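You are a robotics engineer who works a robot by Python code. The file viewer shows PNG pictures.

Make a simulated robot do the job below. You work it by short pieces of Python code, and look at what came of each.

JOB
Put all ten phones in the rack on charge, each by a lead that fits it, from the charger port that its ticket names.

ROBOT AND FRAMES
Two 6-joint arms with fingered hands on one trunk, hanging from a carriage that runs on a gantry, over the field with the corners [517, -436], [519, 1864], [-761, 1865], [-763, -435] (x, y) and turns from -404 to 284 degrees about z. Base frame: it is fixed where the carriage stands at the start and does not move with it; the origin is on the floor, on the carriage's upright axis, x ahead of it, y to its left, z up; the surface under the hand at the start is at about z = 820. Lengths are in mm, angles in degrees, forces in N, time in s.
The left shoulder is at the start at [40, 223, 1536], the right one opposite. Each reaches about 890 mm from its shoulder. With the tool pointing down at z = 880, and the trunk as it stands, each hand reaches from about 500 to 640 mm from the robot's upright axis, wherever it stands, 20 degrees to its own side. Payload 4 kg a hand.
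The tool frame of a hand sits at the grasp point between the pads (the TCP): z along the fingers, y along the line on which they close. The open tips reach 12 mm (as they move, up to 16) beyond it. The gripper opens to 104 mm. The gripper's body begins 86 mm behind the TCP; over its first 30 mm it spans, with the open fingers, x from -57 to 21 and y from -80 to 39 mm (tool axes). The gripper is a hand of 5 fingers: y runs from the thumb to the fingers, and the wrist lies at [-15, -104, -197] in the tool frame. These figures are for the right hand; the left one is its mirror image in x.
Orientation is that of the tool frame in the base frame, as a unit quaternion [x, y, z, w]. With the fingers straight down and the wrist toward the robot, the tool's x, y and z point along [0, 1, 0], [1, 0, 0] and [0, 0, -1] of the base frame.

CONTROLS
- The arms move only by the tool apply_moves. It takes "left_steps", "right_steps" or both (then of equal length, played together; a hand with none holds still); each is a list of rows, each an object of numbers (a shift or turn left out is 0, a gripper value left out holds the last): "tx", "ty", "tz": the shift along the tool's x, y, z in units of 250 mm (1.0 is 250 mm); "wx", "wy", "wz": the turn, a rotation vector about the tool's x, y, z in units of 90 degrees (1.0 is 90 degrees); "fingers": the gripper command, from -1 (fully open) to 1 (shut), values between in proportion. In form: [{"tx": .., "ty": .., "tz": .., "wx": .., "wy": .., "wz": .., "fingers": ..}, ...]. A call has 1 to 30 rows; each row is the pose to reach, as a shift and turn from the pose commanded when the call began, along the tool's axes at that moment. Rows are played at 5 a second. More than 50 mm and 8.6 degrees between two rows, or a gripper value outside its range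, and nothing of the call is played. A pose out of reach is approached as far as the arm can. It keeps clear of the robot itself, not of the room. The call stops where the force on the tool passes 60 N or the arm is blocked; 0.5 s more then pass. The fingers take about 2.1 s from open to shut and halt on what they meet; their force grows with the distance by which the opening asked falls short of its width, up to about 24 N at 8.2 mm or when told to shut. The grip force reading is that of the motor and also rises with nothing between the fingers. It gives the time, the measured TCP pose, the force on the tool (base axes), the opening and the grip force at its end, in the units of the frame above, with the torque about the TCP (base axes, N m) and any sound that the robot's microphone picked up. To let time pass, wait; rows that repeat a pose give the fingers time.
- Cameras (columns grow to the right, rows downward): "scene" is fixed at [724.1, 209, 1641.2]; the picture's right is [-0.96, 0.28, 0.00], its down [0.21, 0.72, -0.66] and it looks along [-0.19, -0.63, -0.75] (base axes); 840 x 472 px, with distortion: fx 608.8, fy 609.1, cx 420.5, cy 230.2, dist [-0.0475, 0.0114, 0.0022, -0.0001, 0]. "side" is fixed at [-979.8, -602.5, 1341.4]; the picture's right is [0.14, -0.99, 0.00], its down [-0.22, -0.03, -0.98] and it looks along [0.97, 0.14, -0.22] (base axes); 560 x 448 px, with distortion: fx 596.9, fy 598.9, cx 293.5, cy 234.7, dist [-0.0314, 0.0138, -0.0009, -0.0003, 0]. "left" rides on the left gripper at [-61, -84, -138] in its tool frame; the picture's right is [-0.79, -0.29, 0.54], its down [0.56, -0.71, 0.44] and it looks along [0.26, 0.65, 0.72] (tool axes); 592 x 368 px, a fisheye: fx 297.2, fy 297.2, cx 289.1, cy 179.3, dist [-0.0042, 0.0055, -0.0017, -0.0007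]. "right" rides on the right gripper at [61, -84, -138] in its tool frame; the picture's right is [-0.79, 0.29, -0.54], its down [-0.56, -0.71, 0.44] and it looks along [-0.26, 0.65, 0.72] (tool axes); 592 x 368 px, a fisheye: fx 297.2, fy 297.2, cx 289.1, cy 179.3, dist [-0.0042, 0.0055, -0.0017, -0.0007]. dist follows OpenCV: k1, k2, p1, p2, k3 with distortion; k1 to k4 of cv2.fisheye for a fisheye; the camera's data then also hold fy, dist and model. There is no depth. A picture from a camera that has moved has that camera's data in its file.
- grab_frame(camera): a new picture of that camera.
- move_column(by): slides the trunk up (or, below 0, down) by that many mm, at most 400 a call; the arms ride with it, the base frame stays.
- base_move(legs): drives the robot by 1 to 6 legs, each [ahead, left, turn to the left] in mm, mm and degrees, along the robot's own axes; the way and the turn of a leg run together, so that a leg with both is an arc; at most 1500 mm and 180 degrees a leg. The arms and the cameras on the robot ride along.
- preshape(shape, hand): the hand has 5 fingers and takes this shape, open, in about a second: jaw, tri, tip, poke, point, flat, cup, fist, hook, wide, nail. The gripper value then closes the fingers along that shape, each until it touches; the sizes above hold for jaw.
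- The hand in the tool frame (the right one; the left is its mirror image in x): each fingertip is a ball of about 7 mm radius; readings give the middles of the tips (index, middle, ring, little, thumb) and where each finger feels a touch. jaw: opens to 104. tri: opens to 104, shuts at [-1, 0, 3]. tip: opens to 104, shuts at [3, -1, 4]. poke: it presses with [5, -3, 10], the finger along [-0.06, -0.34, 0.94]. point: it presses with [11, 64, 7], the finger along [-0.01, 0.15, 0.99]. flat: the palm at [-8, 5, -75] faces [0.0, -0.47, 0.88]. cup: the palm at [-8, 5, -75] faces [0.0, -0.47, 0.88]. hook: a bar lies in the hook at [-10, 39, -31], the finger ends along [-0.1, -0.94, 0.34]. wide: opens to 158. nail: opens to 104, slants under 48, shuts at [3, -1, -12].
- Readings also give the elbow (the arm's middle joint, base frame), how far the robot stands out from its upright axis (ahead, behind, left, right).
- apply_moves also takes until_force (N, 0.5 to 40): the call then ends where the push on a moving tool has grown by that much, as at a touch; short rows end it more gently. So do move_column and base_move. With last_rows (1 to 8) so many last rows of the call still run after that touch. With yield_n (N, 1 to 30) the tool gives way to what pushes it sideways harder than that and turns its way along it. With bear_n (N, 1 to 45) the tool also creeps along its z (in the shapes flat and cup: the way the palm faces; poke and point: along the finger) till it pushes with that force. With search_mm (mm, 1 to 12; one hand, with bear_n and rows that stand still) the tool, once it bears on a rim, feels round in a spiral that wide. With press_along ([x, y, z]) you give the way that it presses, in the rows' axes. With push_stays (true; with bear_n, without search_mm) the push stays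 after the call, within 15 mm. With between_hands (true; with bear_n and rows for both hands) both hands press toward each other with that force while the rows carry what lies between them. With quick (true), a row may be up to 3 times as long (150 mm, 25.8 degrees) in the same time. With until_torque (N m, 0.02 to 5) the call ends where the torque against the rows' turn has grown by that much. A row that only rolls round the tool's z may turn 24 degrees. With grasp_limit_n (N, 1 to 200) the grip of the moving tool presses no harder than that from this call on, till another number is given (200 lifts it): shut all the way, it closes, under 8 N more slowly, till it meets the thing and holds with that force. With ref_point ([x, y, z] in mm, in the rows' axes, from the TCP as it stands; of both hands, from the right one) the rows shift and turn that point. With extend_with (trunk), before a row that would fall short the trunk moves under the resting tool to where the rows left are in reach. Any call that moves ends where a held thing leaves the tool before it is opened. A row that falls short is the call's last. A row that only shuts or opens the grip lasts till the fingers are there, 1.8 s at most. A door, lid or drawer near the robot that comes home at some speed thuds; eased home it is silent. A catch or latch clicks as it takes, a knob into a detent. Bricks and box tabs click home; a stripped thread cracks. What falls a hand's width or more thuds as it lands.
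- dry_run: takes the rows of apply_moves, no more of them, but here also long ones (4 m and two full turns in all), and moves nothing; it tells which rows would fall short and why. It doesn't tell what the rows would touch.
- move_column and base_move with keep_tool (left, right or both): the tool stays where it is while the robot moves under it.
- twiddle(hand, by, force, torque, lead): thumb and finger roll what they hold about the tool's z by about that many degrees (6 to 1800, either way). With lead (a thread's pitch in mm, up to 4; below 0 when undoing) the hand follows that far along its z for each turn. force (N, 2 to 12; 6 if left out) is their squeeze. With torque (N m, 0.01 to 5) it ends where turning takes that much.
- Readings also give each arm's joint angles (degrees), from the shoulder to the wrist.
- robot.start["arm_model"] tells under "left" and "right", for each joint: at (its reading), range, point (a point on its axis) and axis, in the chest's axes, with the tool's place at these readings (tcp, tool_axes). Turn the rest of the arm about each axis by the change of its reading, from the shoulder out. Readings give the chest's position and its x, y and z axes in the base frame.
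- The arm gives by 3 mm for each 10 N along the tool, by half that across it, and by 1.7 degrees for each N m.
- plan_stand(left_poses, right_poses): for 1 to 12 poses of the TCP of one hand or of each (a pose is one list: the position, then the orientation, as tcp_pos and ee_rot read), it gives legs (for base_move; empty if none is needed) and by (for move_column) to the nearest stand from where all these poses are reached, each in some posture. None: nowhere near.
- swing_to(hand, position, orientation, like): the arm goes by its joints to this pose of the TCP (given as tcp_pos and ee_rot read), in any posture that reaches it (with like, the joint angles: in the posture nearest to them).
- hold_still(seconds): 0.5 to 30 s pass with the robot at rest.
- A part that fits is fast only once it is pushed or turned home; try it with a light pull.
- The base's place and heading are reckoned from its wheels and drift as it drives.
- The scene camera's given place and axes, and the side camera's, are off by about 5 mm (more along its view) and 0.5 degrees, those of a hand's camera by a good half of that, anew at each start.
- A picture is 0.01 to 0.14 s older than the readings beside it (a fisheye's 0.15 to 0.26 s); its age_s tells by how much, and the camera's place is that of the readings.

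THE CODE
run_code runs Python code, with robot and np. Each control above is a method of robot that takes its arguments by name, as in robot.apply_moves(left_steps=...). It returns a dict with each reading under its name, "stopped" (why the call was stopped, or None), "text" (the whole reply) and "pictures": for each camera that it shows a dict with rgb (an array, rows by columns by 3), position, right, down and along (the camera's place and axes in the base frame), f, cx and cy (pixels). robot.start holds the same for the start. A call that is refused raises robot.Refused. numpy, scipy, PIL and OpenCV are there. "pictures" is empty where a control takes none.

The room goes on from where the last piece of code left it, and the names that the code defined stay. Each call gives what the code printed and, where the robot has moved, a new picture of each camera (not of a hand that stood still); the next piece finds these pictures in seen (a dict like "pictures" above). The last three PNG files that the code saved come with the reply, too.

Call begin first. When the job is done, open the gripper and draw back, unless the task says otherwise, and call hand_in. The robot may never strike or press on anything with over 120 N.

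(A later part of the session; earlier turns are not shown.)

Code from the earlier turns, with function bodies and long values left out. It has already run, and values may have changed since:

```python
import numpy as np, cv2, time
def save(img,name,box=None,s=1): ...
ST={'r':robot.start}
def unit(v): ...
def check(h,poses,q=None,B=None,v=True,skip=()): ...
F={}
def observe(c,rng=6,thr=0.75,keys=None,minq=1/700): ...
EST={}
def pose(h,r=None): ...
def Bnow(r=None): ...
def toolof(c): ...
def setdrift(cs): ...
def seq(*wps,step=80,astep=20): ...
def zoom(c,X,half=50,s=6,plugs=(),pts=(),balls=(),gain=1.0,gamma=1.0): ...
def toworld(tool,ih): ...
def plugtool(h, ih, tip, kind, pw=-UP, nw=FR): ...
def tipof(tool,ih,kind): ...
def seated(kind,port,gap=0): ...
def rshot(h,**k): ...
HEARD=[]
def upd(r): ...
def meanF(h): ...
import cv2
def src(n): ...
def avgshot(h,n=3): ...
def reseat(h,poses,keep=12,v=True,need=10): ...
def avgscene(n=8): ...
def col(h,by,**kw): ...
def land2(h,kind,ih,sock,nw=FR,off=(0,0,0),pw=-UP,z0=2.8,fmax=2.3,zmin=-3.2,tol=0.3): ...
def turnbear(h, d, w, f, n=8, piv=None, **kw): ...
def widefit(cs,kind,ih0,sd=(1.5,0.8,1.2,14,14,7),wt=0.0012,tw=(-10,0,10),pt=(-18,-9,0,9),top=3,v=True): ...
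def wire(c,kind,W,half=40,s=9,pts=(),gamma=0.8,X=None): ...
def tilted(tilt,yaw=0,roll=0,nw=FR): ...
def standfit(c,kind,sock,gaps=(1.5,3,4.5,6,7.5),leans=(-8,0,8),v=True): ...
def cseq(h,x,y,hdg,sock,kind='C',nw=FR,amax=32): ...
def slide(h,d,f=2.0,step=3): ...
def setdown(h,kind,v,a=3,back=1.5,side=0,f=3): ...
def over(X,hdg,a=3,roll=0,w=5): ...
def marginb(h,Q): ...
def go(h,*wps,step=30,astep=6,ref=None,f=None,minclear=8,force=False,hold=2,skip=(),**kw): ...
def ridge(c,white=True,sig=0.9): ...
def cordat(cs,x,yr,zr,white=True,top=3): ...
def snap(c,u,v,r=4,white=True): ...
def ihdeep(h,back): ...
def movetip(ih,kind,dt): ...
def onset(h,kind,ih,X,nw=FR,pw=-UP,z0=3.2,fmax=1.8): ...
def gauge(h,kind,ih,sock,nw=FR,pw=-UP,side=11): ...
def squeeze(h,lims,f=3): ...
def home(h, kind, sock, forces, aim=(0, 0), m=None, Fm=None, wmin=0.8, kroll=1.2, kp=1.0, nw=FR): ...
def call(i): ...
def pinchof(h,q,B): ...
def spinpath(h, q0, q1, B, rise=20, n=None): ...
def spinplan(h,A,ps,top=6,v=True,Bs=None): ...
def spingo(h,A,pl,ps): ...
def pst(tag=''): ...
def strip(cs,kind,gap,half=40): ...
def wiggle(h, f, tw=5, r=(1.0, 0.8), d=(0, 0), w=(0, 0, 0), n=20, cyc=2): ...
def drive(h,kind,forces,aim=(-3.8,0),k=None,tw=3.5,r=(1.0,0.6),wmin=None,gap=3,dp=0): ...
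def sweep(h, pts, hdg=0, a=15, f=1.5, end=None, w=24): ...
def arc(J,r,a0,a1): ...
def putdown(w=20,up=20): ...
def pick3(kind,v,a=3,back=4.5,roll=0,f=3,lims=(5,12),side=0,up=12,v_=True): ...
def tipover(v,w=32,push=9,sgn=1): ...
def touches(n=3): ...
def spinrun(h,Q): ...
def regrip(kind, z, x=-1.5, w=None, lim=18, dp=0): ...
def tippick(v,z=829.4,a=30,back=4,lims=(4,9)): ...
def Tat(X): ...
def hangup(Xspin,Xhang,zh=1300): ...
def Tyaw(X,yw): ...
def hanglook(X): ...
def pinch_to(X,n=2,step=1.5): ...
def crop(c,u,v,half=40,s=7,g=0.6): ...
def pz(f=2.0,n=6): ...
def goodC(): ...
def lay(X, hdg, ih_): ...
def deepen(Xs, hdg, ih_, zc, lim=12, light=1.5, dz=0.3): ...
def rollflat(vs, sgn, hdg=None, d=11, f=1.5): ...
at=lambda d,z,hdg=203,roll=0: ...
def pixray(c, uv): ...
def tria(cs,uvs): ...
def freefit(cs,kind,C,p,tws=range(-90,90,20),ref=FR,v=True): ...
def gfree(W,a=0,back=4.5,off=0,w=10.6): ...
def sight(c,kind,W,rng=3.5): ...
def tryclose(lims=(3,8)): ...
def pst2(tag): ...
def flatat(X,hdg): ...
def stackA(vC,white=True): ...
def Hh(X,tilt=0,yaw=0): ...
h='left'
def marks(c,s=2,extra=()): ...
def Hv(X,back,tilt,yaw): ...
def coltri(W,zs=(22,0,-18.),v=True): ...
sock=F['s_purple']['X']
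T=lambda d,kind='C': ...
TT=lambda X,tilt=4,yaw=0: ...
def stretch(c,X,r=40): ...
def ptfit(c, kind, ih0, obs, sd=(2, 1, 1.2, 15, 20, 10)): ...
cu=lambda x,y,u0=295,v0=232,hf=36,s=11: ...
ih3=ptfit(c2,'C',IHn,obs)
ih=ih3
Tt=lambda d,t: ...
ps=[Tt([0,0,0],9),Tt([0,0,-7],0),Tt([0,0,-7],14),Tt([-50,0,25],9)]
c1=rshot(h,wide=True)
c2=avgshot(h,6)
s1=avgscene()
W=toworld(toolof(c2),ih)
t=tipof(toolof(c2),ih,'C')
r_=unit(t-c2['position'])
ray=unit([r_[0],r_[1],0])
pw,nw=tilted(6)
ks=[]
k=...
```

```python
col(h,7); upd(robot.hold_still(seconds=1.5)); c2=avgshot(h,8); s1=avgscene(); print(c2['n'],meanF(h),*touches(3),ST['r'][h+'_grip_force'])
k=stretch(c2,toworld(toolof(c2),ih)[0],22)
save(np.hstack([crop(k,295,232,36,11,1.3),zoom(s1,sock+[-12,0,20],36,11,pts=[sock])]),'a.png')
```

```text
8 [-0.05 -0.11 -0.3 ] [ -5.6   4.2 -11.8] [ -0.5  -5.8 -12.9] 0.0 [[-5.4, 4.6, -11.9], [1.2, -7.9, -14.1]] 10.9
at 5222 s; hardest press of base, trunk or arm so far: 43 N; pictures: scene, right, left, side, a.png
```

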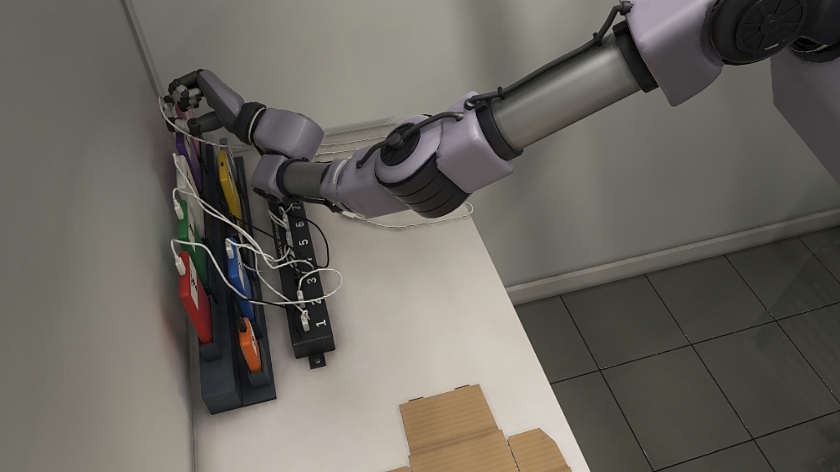

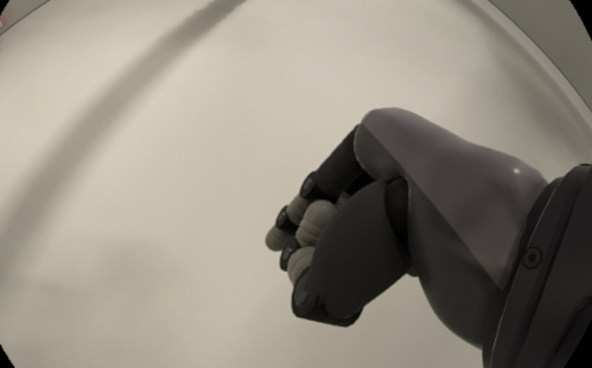

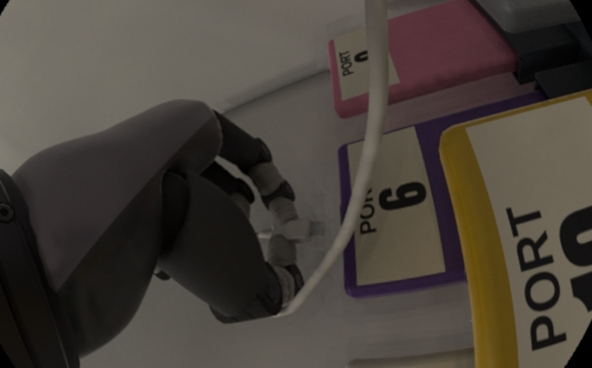

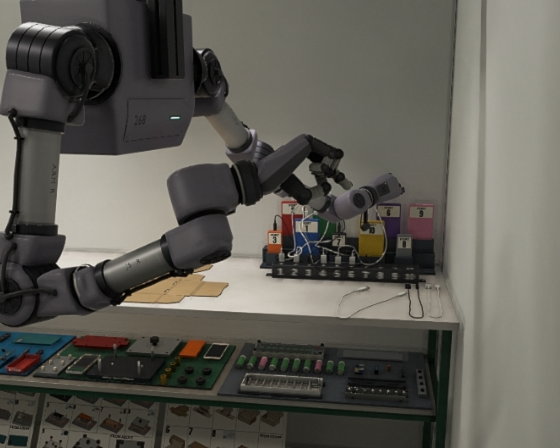

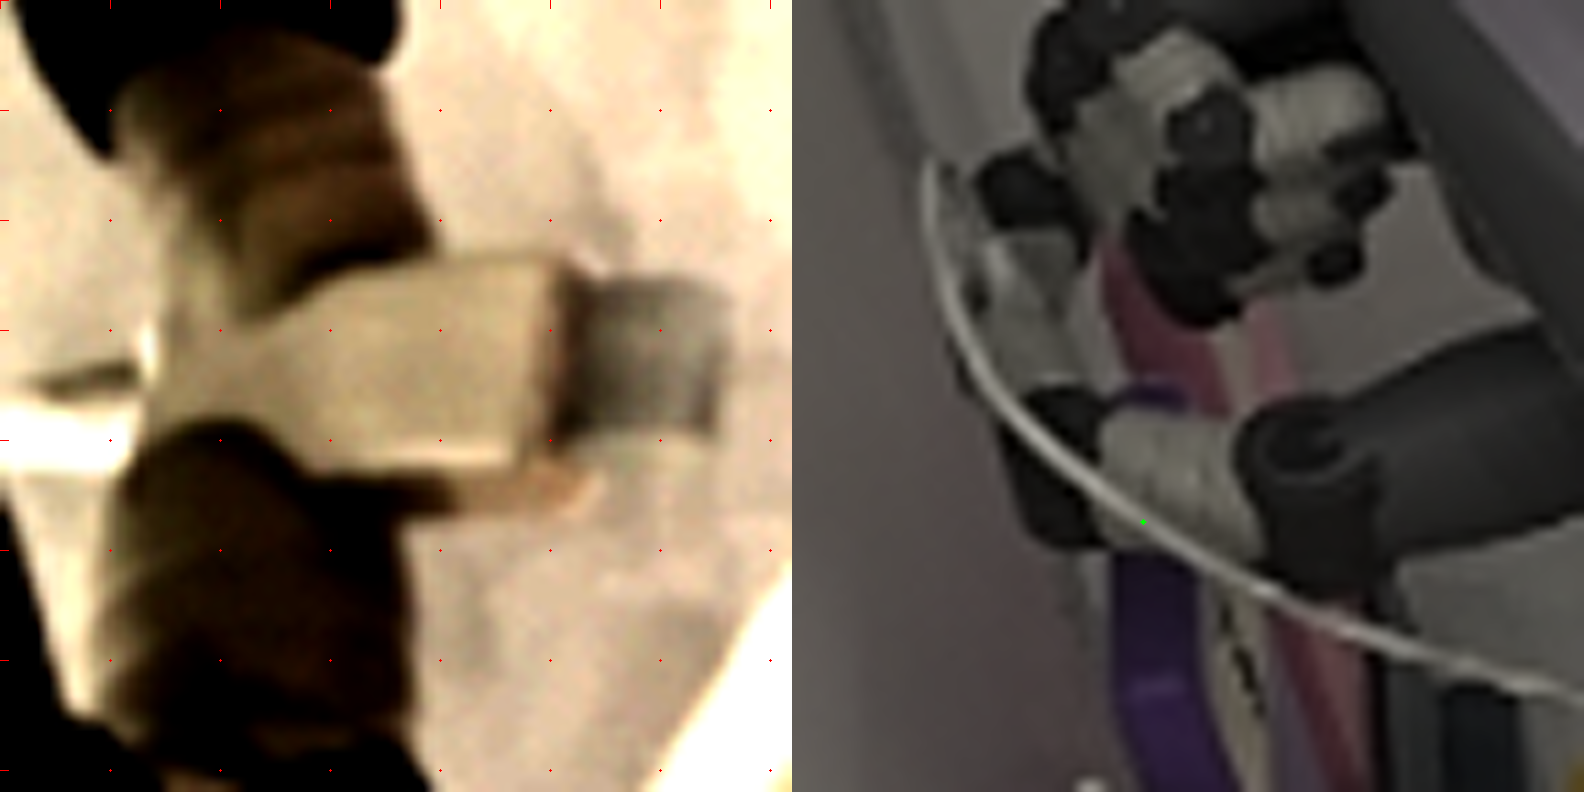

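```python
obs=[((11.25,4.9,2.6),cu(548,255)),((11.25,-4.9,2.6),cu(520,462)),((11.25,-5.0,-2.6),cu(596,497)),((18.25,3.8,0.6),cu(722,283)),((18.25,-3.8,0.6),cu(712,432)),((-11.25,-4.9,2.6),cu(135,465))]
ih5=ptfit(c2,'C',(np.array([-9.8,-2.5,-13.4]),ih[1],ih[2]),obs,sd=(2,1.2,1.0,15,12,20)); print(ih5)
ih6=widefit([k],'C',ih5,sd=(1.5,1,0.8,8,6,7),pt=(0,),tw=(-8,0,8)); print(ih6)
save(np.hstack([wire(k,'C',toworld(toolof(k),i_),36,10,gamma=1.4) for i_ in (ih5,ih6)]),'a.png')
```

```text
[-0.2  1.1  0.3  1.5  0.4 -9.1] [ 1.2 -0.6  1.1 -0.1 -0.2 -0.2 -0.4 -0.6 -1.3  1.  -0.3  0.6]
(array([ -9.47,  -2.43, -13.63]), array([-0.86, -0.51, -0.04]), array([ 0.04,  0.02, -1.  ]))
 wide [(0.304, [-1.0, 0.7, -0.0, 8.7, 3.8, 0.3])]
(array([ -8.99,  -1.25, -13.14]), array([-0.87, -0.5 ,  0.02]), array([ 0.06, -0.14, -0.99]))
at 5222 s; hardest press of base, trunk or arm so far: 43 N; pictures: a.png
```

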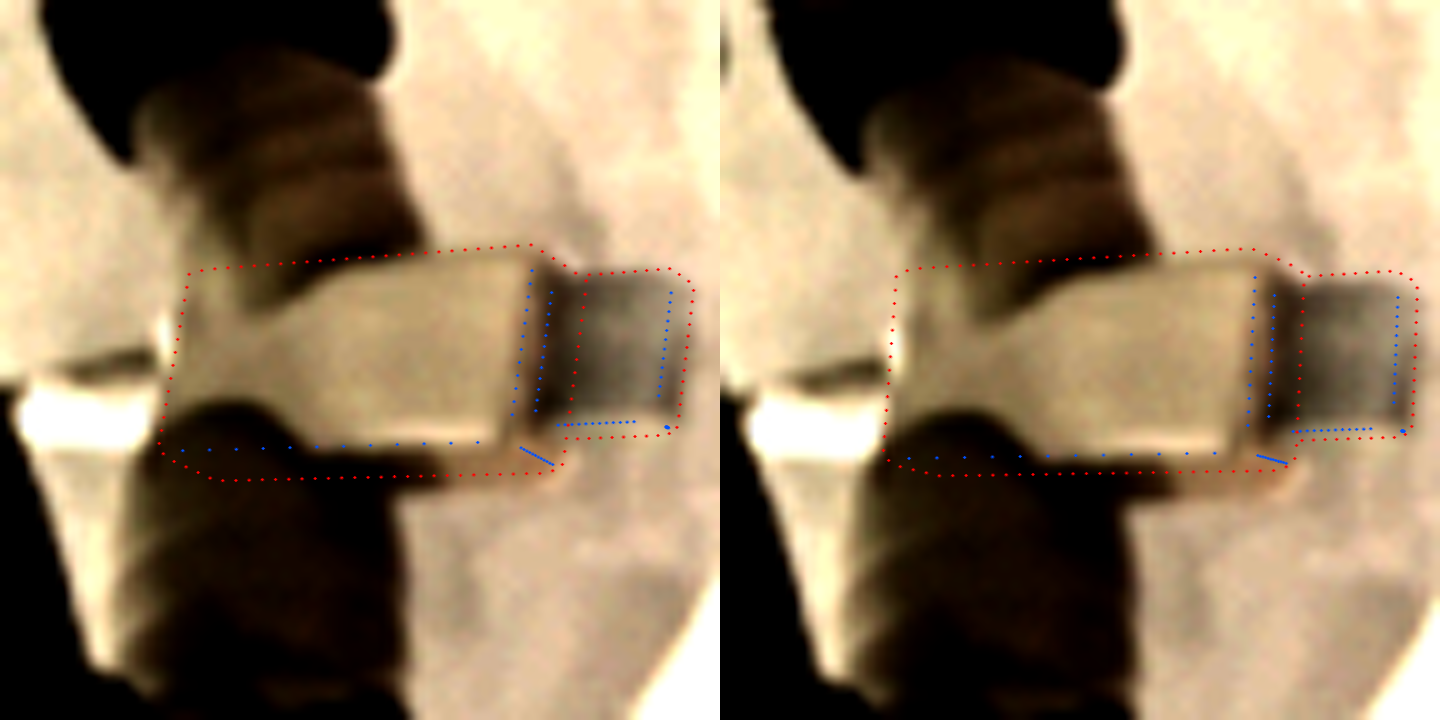

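```python
ih=(ih5[0]+[0,-0.3,0],ih5[1],ih5[2]); pw,nw=tilted(8); print(check(h,seq(pose(h),T([0,0,8]),T([0,0,-7])),v=False))
go(h,T([-1,0,6]),step=4,astep=2,minclear=-10); c0=avgshot(h,5); print(c0['n'],meanF(h))
ks=[c0]
for s_ in (0,):
    c_,e,d,tot=land2(h,'C',ih,sock,nw,off=s_*ray,pw=pw,z0=2.2,fmax=1.3,zmin=-3.6,tol=0.45); k=pst('landed %.1f'%s_); ks.append(avgshot(h,5))
save(np.hstack([wire(stretch(k,sock+[0,0,20],22),'C',toworld(toolof(k),ih),36,10,[sock],gamma=1.0) for k in ks]),'a.png')
```

```text
{'n': 3, 'bad': None, 'margin': 29, 'jump': 7, 'clear': (-3.7, 'purple', 10, 2), 'q': array([  8.,  47.,   0.,  31., -95., -48.,  94.])}
9 [ 0.37  0.2  -0.08]
 land [ 0. -0.] 4 [([0.2, 0.1, -0.1], [-0.0, 0.3, 0.9]), ([0.3, -0.1, -0.7], [0.1, 0.4, 1.6])] d -1.3
landed 0.0 pinch [ 4.3  3.  24.1] F [0.2 0.3 1.7] yaw -9.1 roll -2.0 pitch 6 w 0.0 n 10
at 5235 s; hardest press of base, trunk or arm so far: 43 N; pictures: scene, right, left, side, a.png
```

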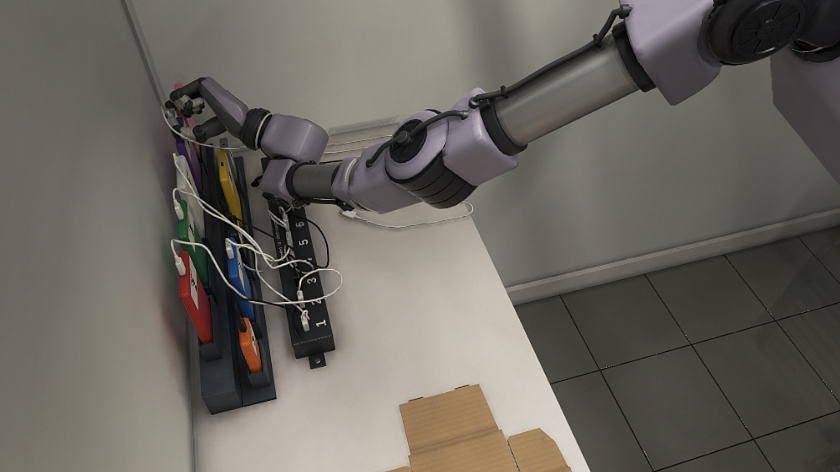

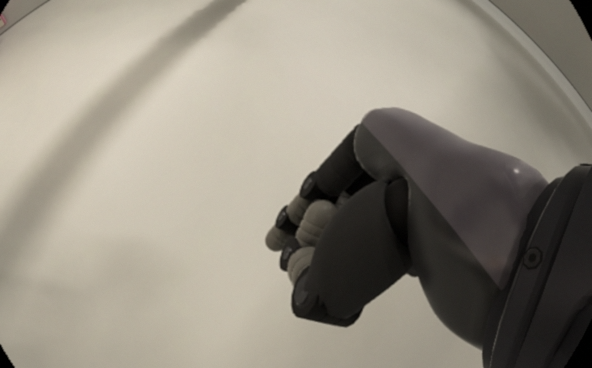

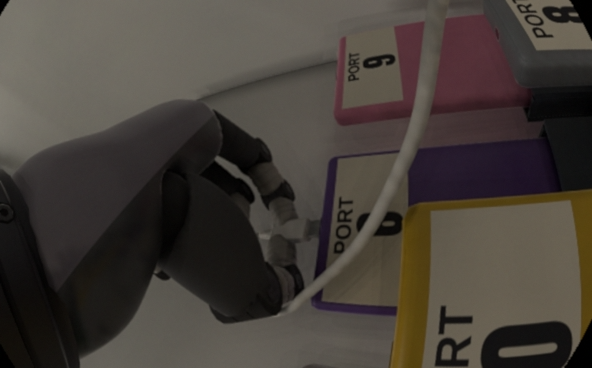

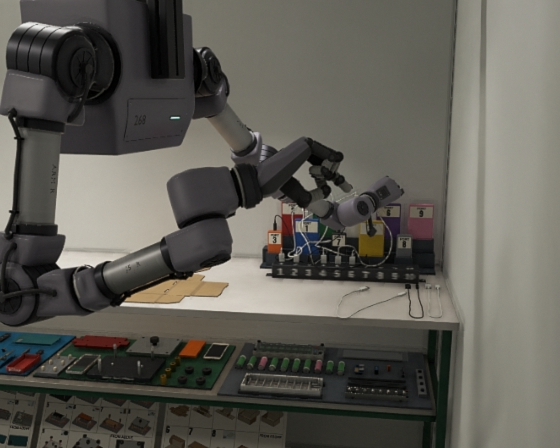

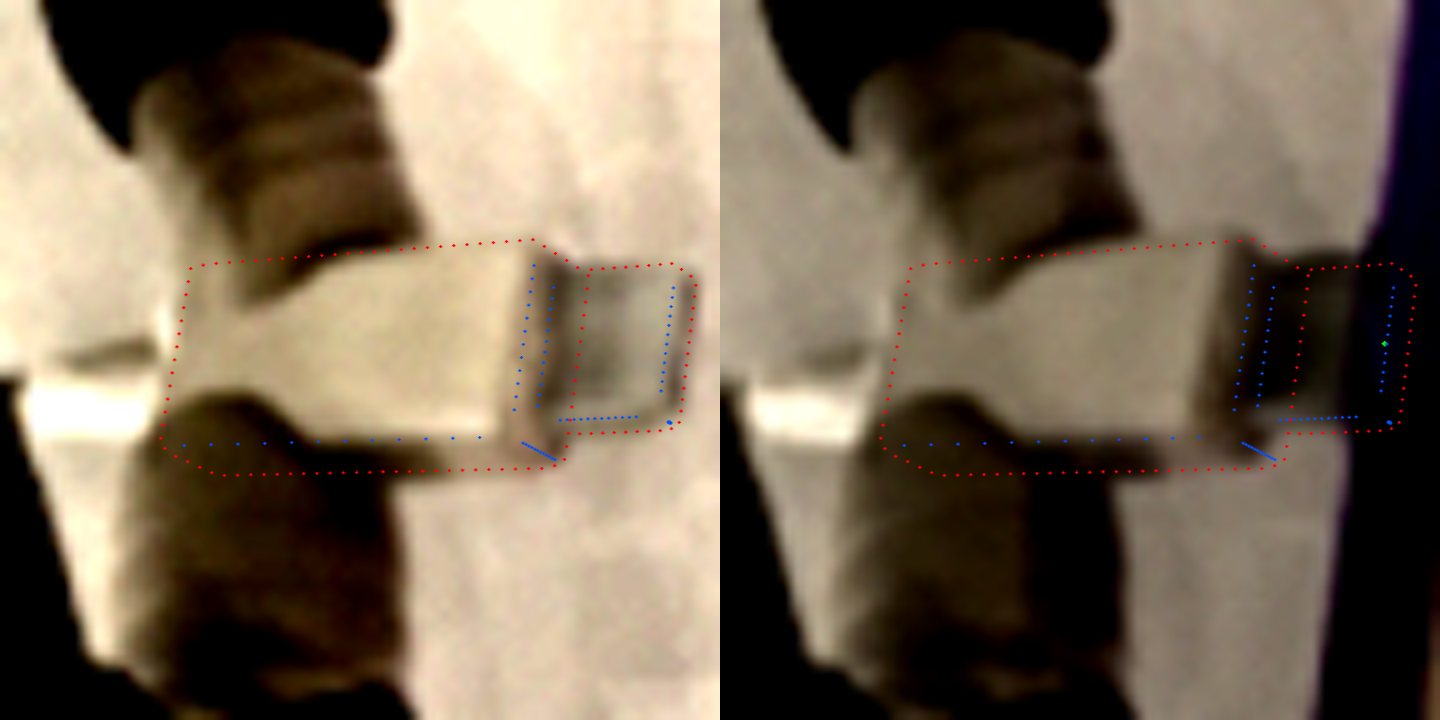

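```python
col(h,-tot+1); pw,nw=tilted(3); ks=[]
for s_ in (2.0,3.5):
    c_,e,d,tot=land2(h,'C',ih,sock,nw,off=s_*ray,pw=pw,z0=2.4,fmax=1.2,zmin=-3.6,tol=0.45); k=pst('landed %.1f'%s_); ks.append(avgshot(h,5))
    if d<-2.5 or s_>3: break
    col(h,-tot+0.5)
save(np.hstack([wire(stretch(k,sock+[0,0,20],22),'C',toworld(toolof(k),ih),36,10,[sock],gamma=1.0) for k in ks]),'a.png')
```

```text
land [ 1.8 -0.9] 1 [([1.9, -0.5, -0.9], [-0.2, 0.1, 0.2]), ([2.1, -0.8, -1.4], [-0.1, 0.3, 2.1])] d -1.6
landed 2.0 pinch [ 4.1  2.1 23.6] F [ 0.1 -0.   2.1] yaw -9.1 roll -2.7 pitch 1 w 0.0 n 6
 land [ 3.2 -1.5] 9 [([2.9, -1.6, 0.1], [0.2, 0.3, 0.3]), ([3.4, -1.8, -0.6], [0.3, 0.5, 1.9])] d -1.0
landed 3.5 pinch [ 5.1  0.9 24.5] F [0.  0.3 2. ] yaw -8.5 roll -2.3 pitch 1 w 0.0 n 5
at 5261 s; hardest press of base, trunk or arm so far: 43 N; pictures: scene, left, side, a.png
```

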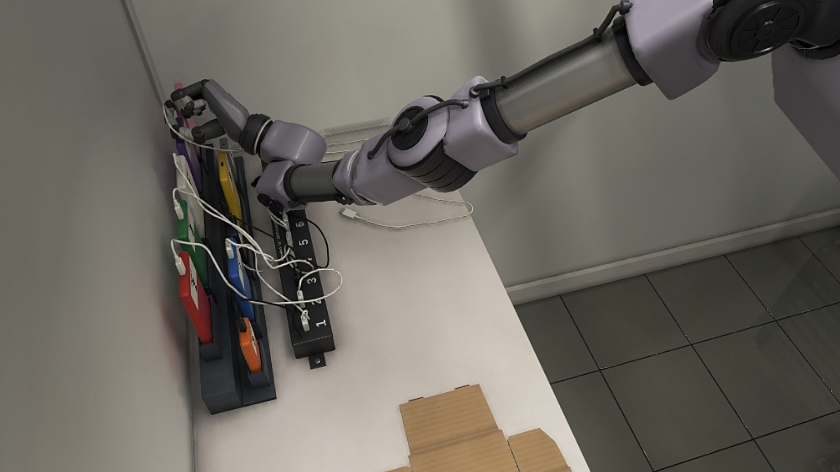

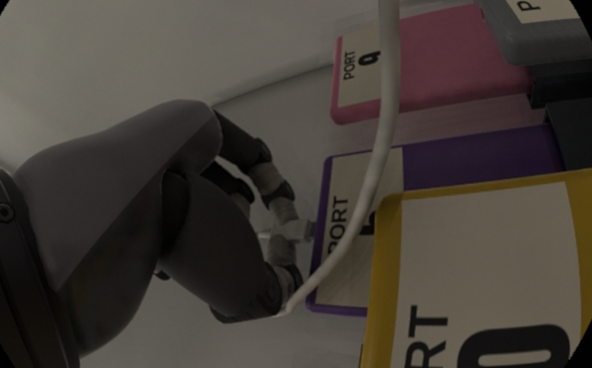

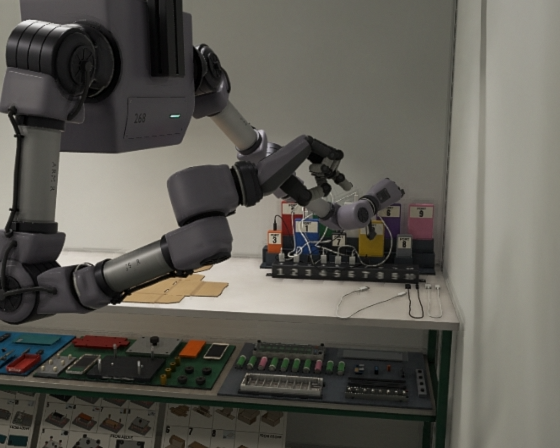

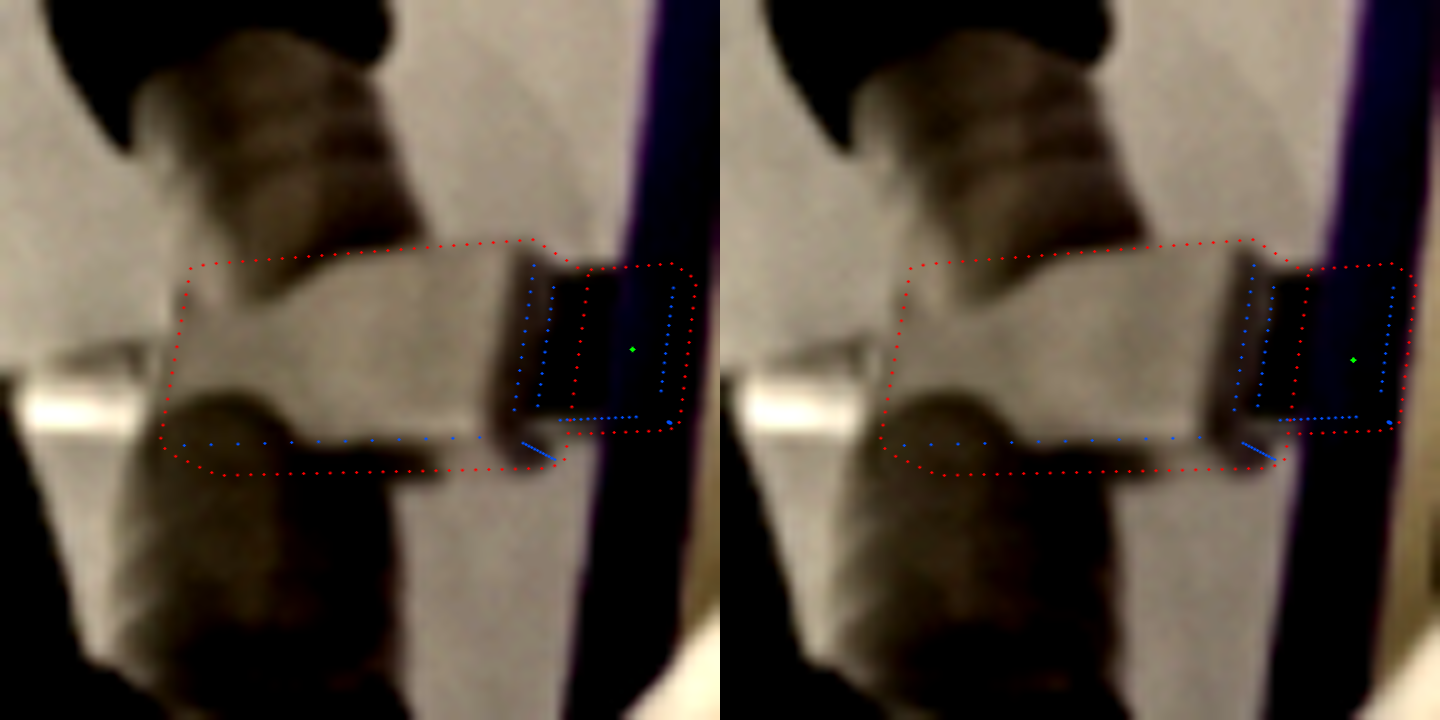

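```python
col(h,-tot+1); n_=np.array([-0.03,0.15,-0.99]); ih=(ih[0]+[0.2,-0.1,0],ih[1],unit(n_-ih[1]*(ih[1]@n_))); pw,nw=tilted(4); ks=[]
go(h,T([1.8,-0.9,3.5]),step=3,astep=2,minclear=-12); ks.append(avgshot(h,5))
c_,e,d,tot=land2(h,'C',ih,sock,nw,off=2.0*ray,pw=pw,z0=2.4,fmax=1.4,zmin=-4.2,tol=0.45); k=pst('landed'); ks.append(avgshot(h,5))
save(np.hstack([wire(stretch(k,sock+[0,0,20],22),'C',toworld(toolof(k),ih),36,10,[sock],gamma=1.0) for k in ks]),'a.png')
```

```text
land [ 1.8 -0.9] 1 [([2.1, -0.6, 0.5], [-0.7, -0.1, 0.1]), ([2.1, -0.7, -0.5], [-0.6, -0.2, 0.2]), ([2.5, -1.0, -1.0], [-0.4, 0.1, 2.4])] d -1.0
landed pinch [ 5.1  1.6 23.9] F [0.3 0.1 2.7] yaw -0.6 roll -3.1 pitch 2 w 0.0 n 7
at 5272 s; hardest press of base, trunk or arm so far: 43 N; pictures: scene, left, side, a.png
```

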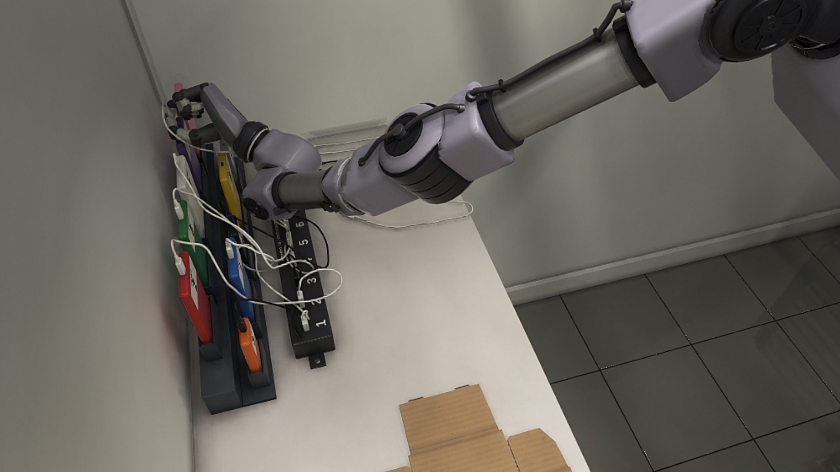

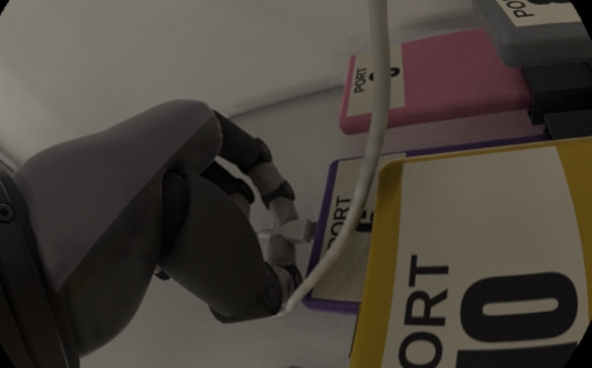

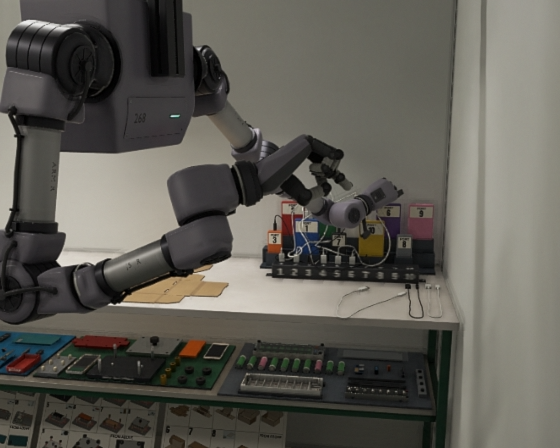

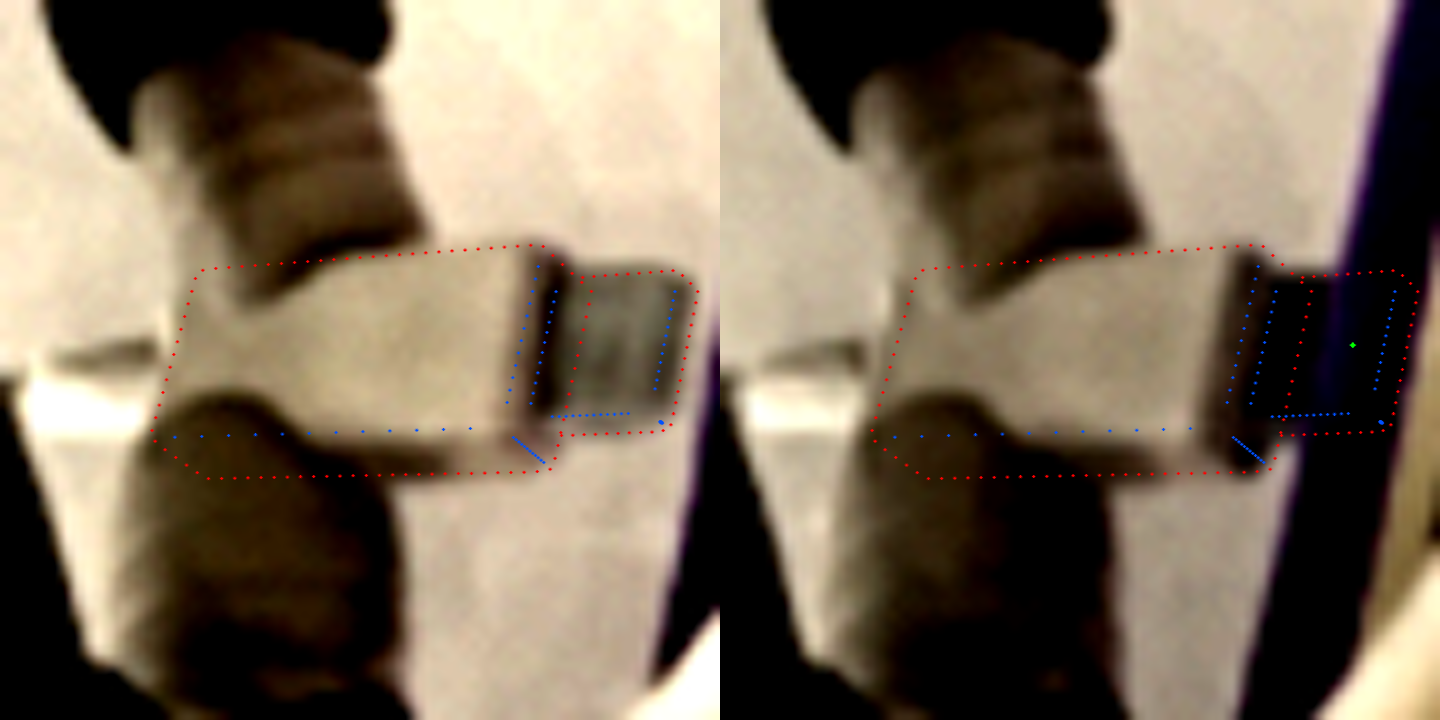

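```python
n0=len(HEARD); ks=[k]; turnbear(h,(-3.0,0),(0,0,0),2.8,n=8); k=pst2('up'); ks.append(k)
wiggle(h,4.0,tw=3,r=(0.9,0.6),d=(-0.8,0),w=(0,0,0)); k=pst2('4'); ks.append(k); print(ST['r'].get(h+'_touch'))
def lstrip(ks,kind='C',gap=7,s=8,hf=36): save(np.hstack([wire(stretch(k,sock+[0,0,20],22),kind,seated(kind,sock,gap)[1:],hf,s,[sock],gamma=1.0) for k in ks]),'a.png')
lstrip(ks)
```

```text
up pinch [ 2.1  1.5 24. ] F [0.7 0.  2.4] yaw -0.6 roll -3.2 pitch 1 w 0.0 n 7
    kin [ 2.7  1.4 25.1] ['3_yellow', 'v_yellow', '0_grey', 'u_grey', '0_pink', '2_pink', 'u_pink', 'v_pink']
4 pinch [ 1.8  0.4 23.7] F [0.3 0.4 3.3] yaw -0.3 roll -0.6 pitch 1 w 0.0 n 7
    kin [ 1.1 -1.6 24.4] ['3_yellow', 'v_yellow', '0_grey', 'u_grey', '0_pink', '2_pink', 'u_pink', 'v_pink']
[[-6.0, 5.3, -11.6], None, None, None, [0.0, -6.1, -13.5]]
at 5280 s; hardest press of base, trunk or arm so far: 43 N; pictures: scene, left, side, a.png
```

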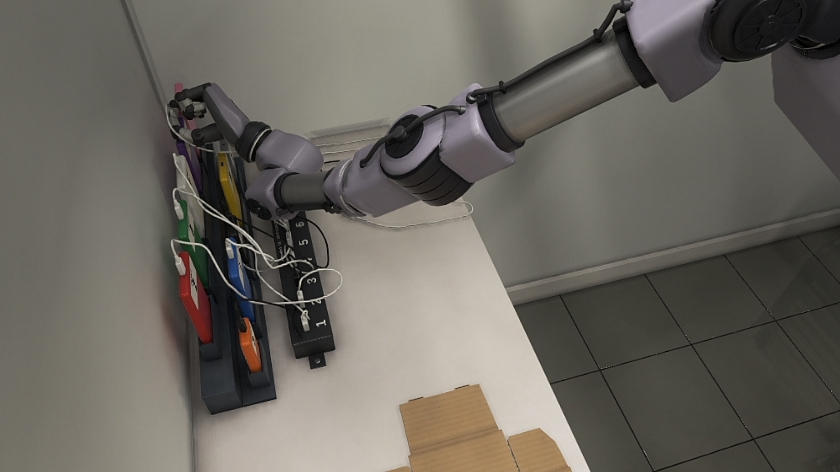

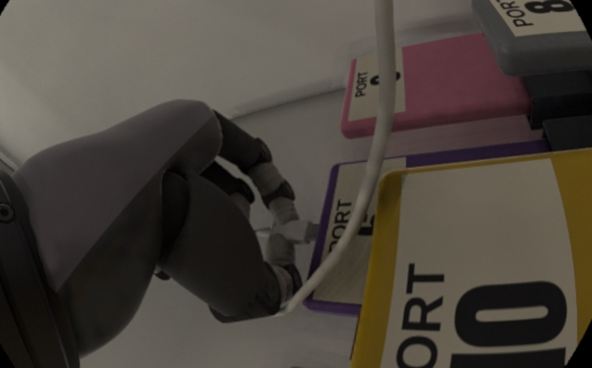

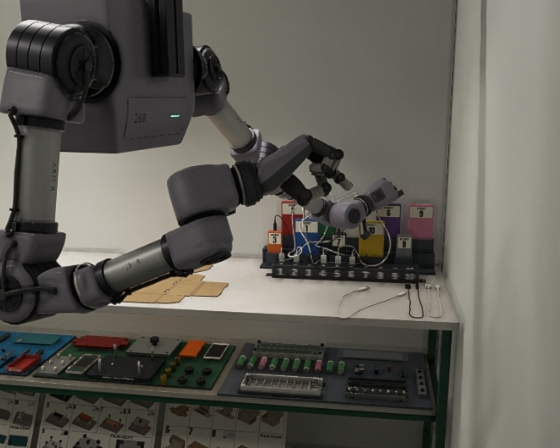

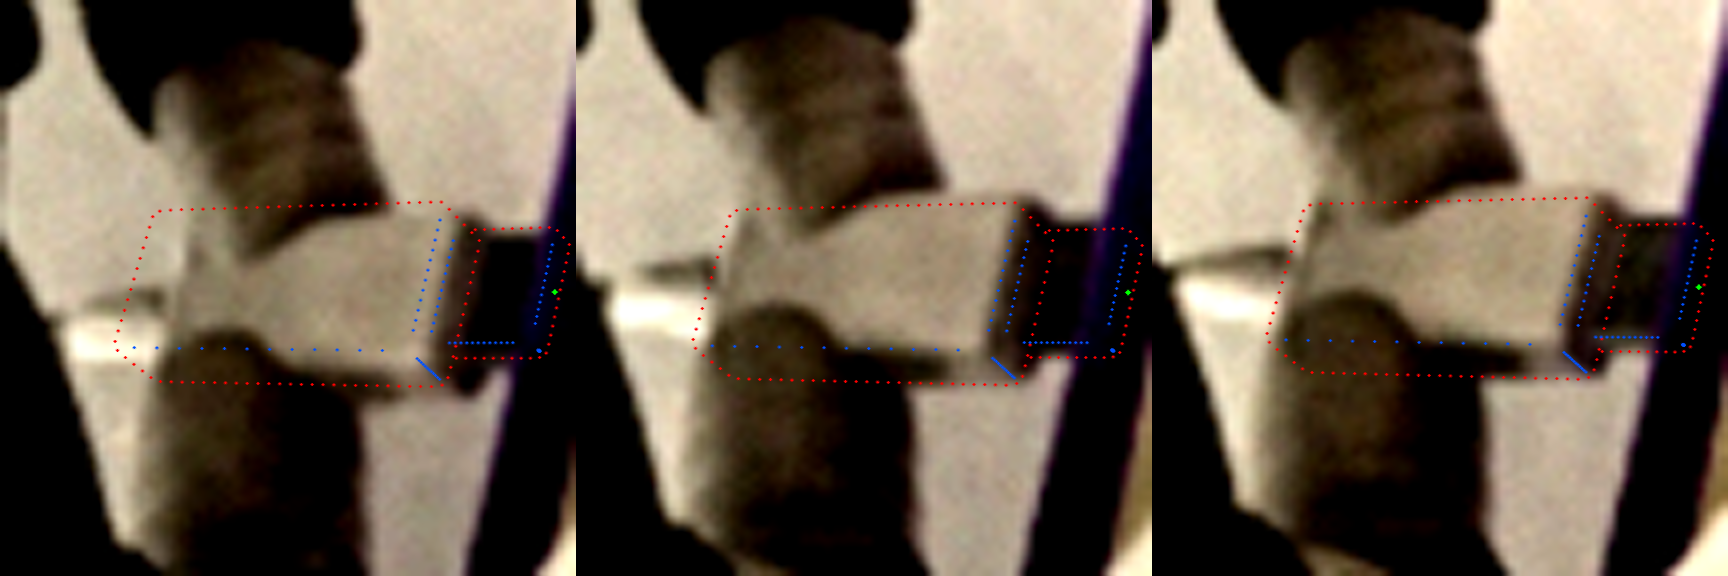

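```python
c=avgshot(h,6); print({k_:np.round(f_['X'],1).tolist() for k_,f_ in F.items() if 'purple' in k_ or 's_' in k_})
d=dict(c); d['rgb']=np.clip(c['rgb'].astype(float)*2.0,0,255).astype(np.uint8)
im=marks(d,6)[140*6:330*6,240*6:420*6]; s1=avgscene(); save(np.hstack([im,cv2.resize(zoom(s1,sock+[0,0,15],30,19,pts=[sock]),(1140,1140))]),'a.png')
```

```text
{'s_orange': [820.7, -287.4, 939.3], 's_blue': [820.4, -387.3, 979.4], 's_black': [820.3, -487.0, 939.5], 's_yellow': [820.1, -586.8, 979.4], 's_grey': [820.0, -686.5, 939.3], 's_red': [875.4, -337.5, 1024.3], 's_green': [875.2, -437.3, 1024.4], 's_white': [875.0, -537.0, 1024.4], 's_purple': [874.8, -636.8, 1024.3], 't_purple': [867.9, -639.3, 1001.4], 's_pink': [874.5, -736.3, 1024.3], '0_purple': [867.8, -602.7, 1017.1], '1_purple': [867.8, -670.6, 1017.1], '2_purple': [867.8, -602.7, 983.0], '3_purple': [867.8, -670.7, 982.7], 'u_purple': [867.8, -629.8, 1006.6], 'v_purple': [867.8, -643.8, 1006.6], 'w_purple': [867.8, -636.8, 990.8]}
at 5280 s; hardest press of base, trunk or arm so far: 43 N; pictures: scene, side
```

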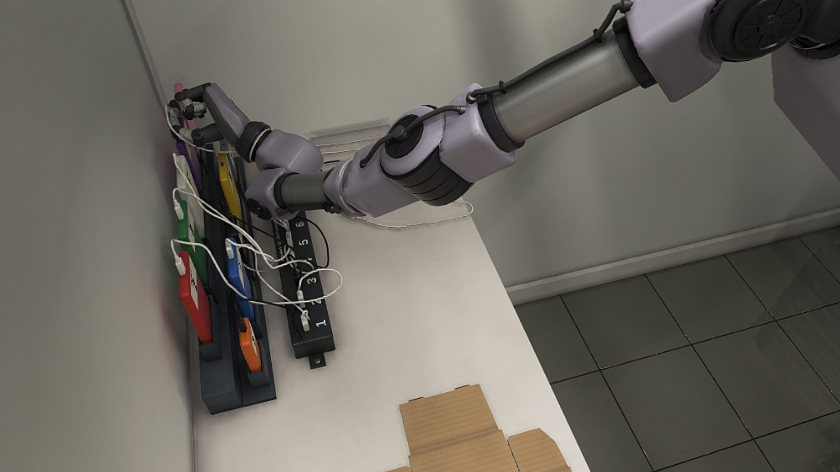

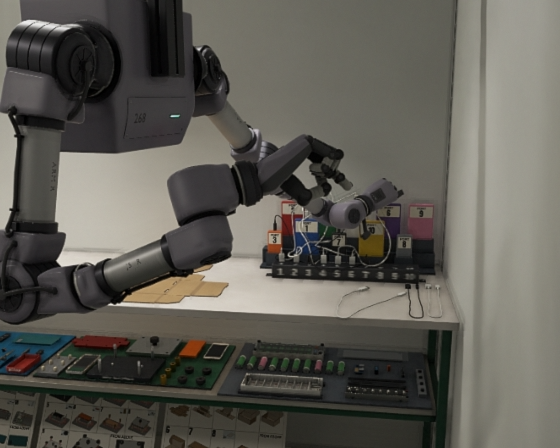

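View /a.png

```text
The path /a.png does not exist. Please provide a valid path.
```

```python
print(src('save')); import os; print(os.getcwd())
save(marks(d,5)[140*5:330*5,240*5:420*5],'a.png')
```

```text
#2 def save(img,name,box=None,s=1):
    if box is not None:
        box=[int(round(b)) for b in box]
        img=img[max(box[1],0):box[3],max(box[0],0):box[2]]
    if s!=1:
        img=cv2.resize(img,None,fx=s,fy=s,interpolation=cv2.INTER_CUBIC)
    Image.fromarray(img).save(name)

/workdir/runs/start0
at 5280 s; hardest press of base, trunk or arm so far: 43 N; pictures: a.png
```

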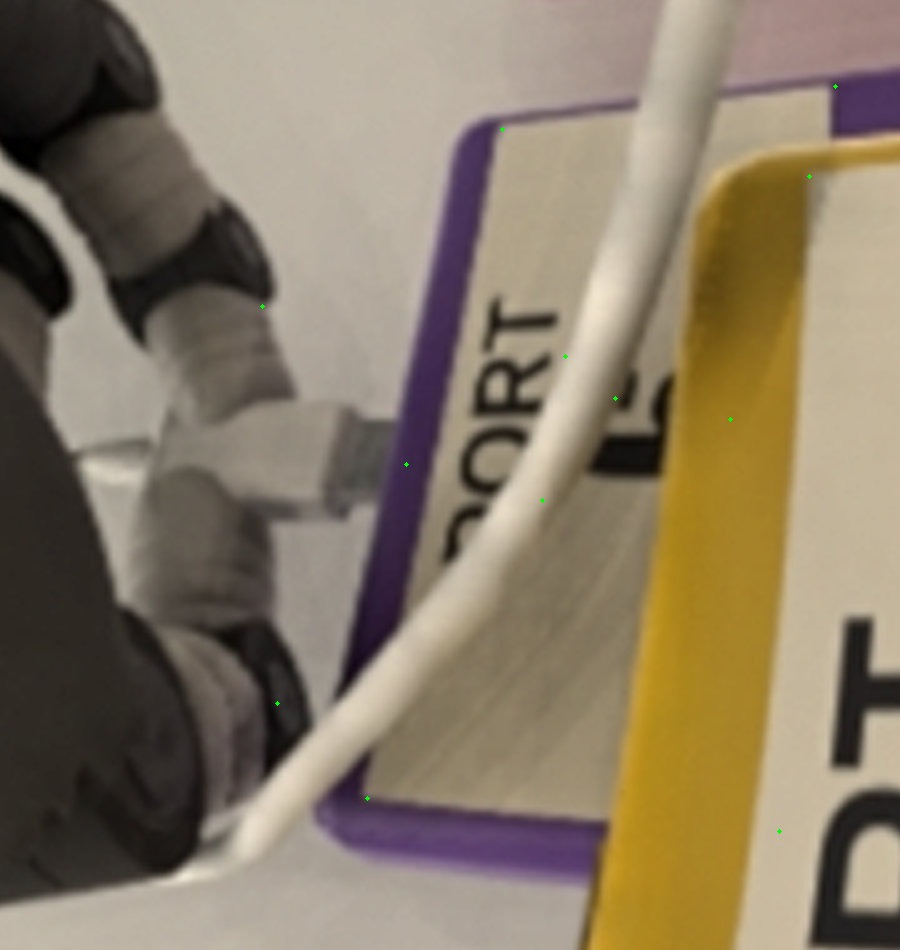

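```python
ks=[k]
wiggle(h,4.0,tw=3,r=(0.9,0.6),d=(-0.6,1.4),w=(0,0,0)); k=pst2('4'); ks.append(k)
if k['m'][2]>22.6:
    wiggle(h,4.5,tw=3,r=(1.0,0.7),d=(-1.3,0.4),w=(0,0,0)); k=pst2('4.5'); ks.append(k)
print(ST['r'].get(h+'_touch')); lstrip(ks)
```

```text
4 pinch [-0.8  0.2 21.9] F [ 0.4 -0.7  4.1] yaw -0.1 roll -0.6 pitch 2 w 0.0 n 0
    kin [ 0.2  0.6 21.3] ['3_yellow', 'v_yellow']
[[-5.7, 5.3, -11.0], None, None, None, [0.7, -4.6, -13.1]]
at 5286 s; hardest press of base, trunk or arm so far: 43 N; pictures: scene, side, a.png
```

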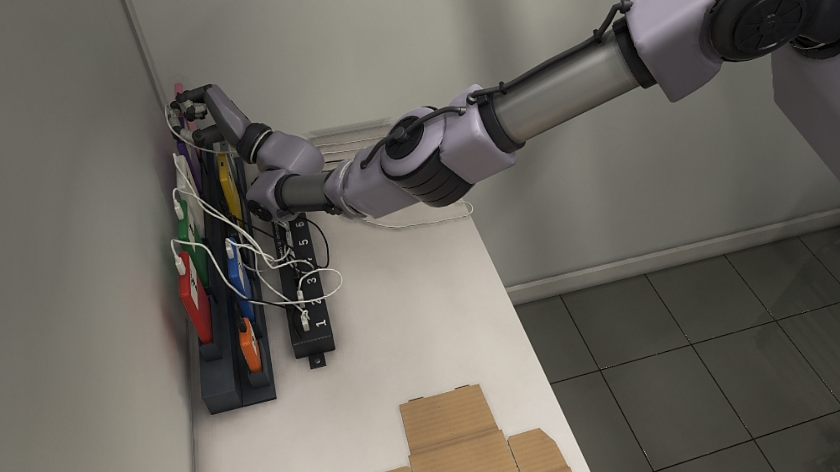

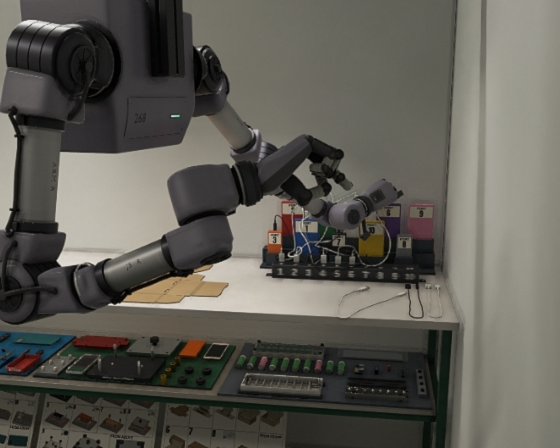

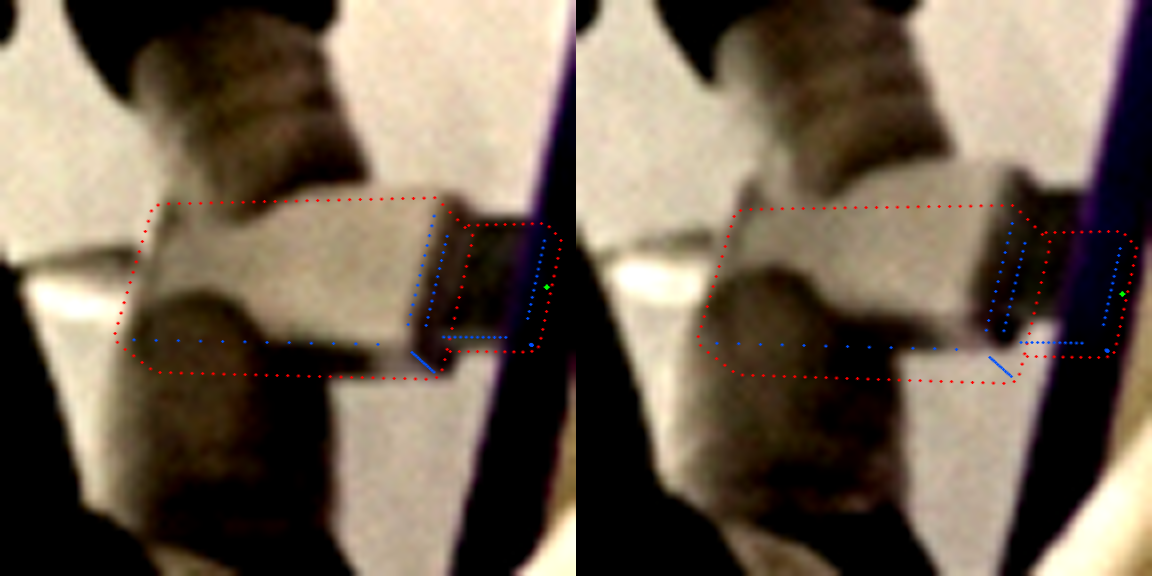

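```python
print(src('observe')); print(src('register')); print(src('pnp')); print({k_:(type(v_),getattr(v_,'shape',None)) for k_,v_ in F['0_purple'].items()}); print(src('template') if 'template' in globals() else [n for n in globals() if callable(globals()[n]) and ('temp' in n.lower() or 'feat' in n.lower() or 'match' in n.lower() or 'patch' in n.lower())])
```

```text
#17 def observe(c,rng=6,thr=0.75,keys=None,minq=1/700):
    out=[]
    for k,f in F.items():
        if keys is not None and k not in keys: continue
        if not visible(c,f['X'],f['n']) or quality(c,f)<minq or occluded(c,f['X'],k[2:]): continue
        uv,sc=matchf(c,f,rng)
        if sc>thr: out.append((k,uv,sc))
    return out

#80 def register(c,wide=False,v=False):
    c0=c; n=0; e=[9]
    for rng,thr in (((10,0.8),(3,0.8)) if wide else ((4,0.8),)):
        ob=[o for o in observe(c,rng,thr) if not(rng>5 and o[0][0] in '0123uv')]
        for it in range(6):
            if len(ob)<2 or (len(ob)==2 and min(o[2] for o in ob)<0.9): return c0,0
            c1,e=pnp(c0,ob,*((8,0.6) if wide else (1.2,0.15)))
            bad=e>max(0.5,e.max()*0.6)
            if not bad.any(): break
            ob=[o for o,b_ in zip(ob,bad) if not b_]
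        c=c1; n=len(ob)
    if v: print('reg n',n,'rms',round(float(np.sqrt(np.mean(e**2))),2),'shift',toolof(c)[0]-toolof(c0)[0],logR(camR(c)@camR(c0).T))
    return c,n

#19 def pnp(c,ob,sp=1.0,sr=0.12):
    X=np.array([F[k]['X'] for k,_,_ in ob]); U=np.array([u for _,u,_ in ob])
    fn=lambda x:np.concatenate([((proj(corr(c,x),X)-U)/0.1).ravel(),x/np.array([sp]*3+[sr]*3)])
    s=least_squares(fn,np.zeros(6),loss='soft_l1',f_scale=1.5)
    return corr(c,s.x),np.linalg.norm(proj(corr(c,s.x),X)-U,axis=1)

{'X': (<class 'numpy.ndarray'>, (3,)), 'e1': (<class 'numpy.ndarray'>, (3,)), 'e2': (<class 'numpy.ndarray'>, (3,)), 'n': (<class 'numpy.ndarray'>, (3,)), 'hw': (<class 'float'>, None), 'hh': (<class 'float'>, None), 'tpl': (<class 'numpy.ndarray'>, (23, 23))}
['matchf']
at 5286 s; hardest press of base, trunk or arm so far: 43 N; pictures: none, as the robot has not moved
```

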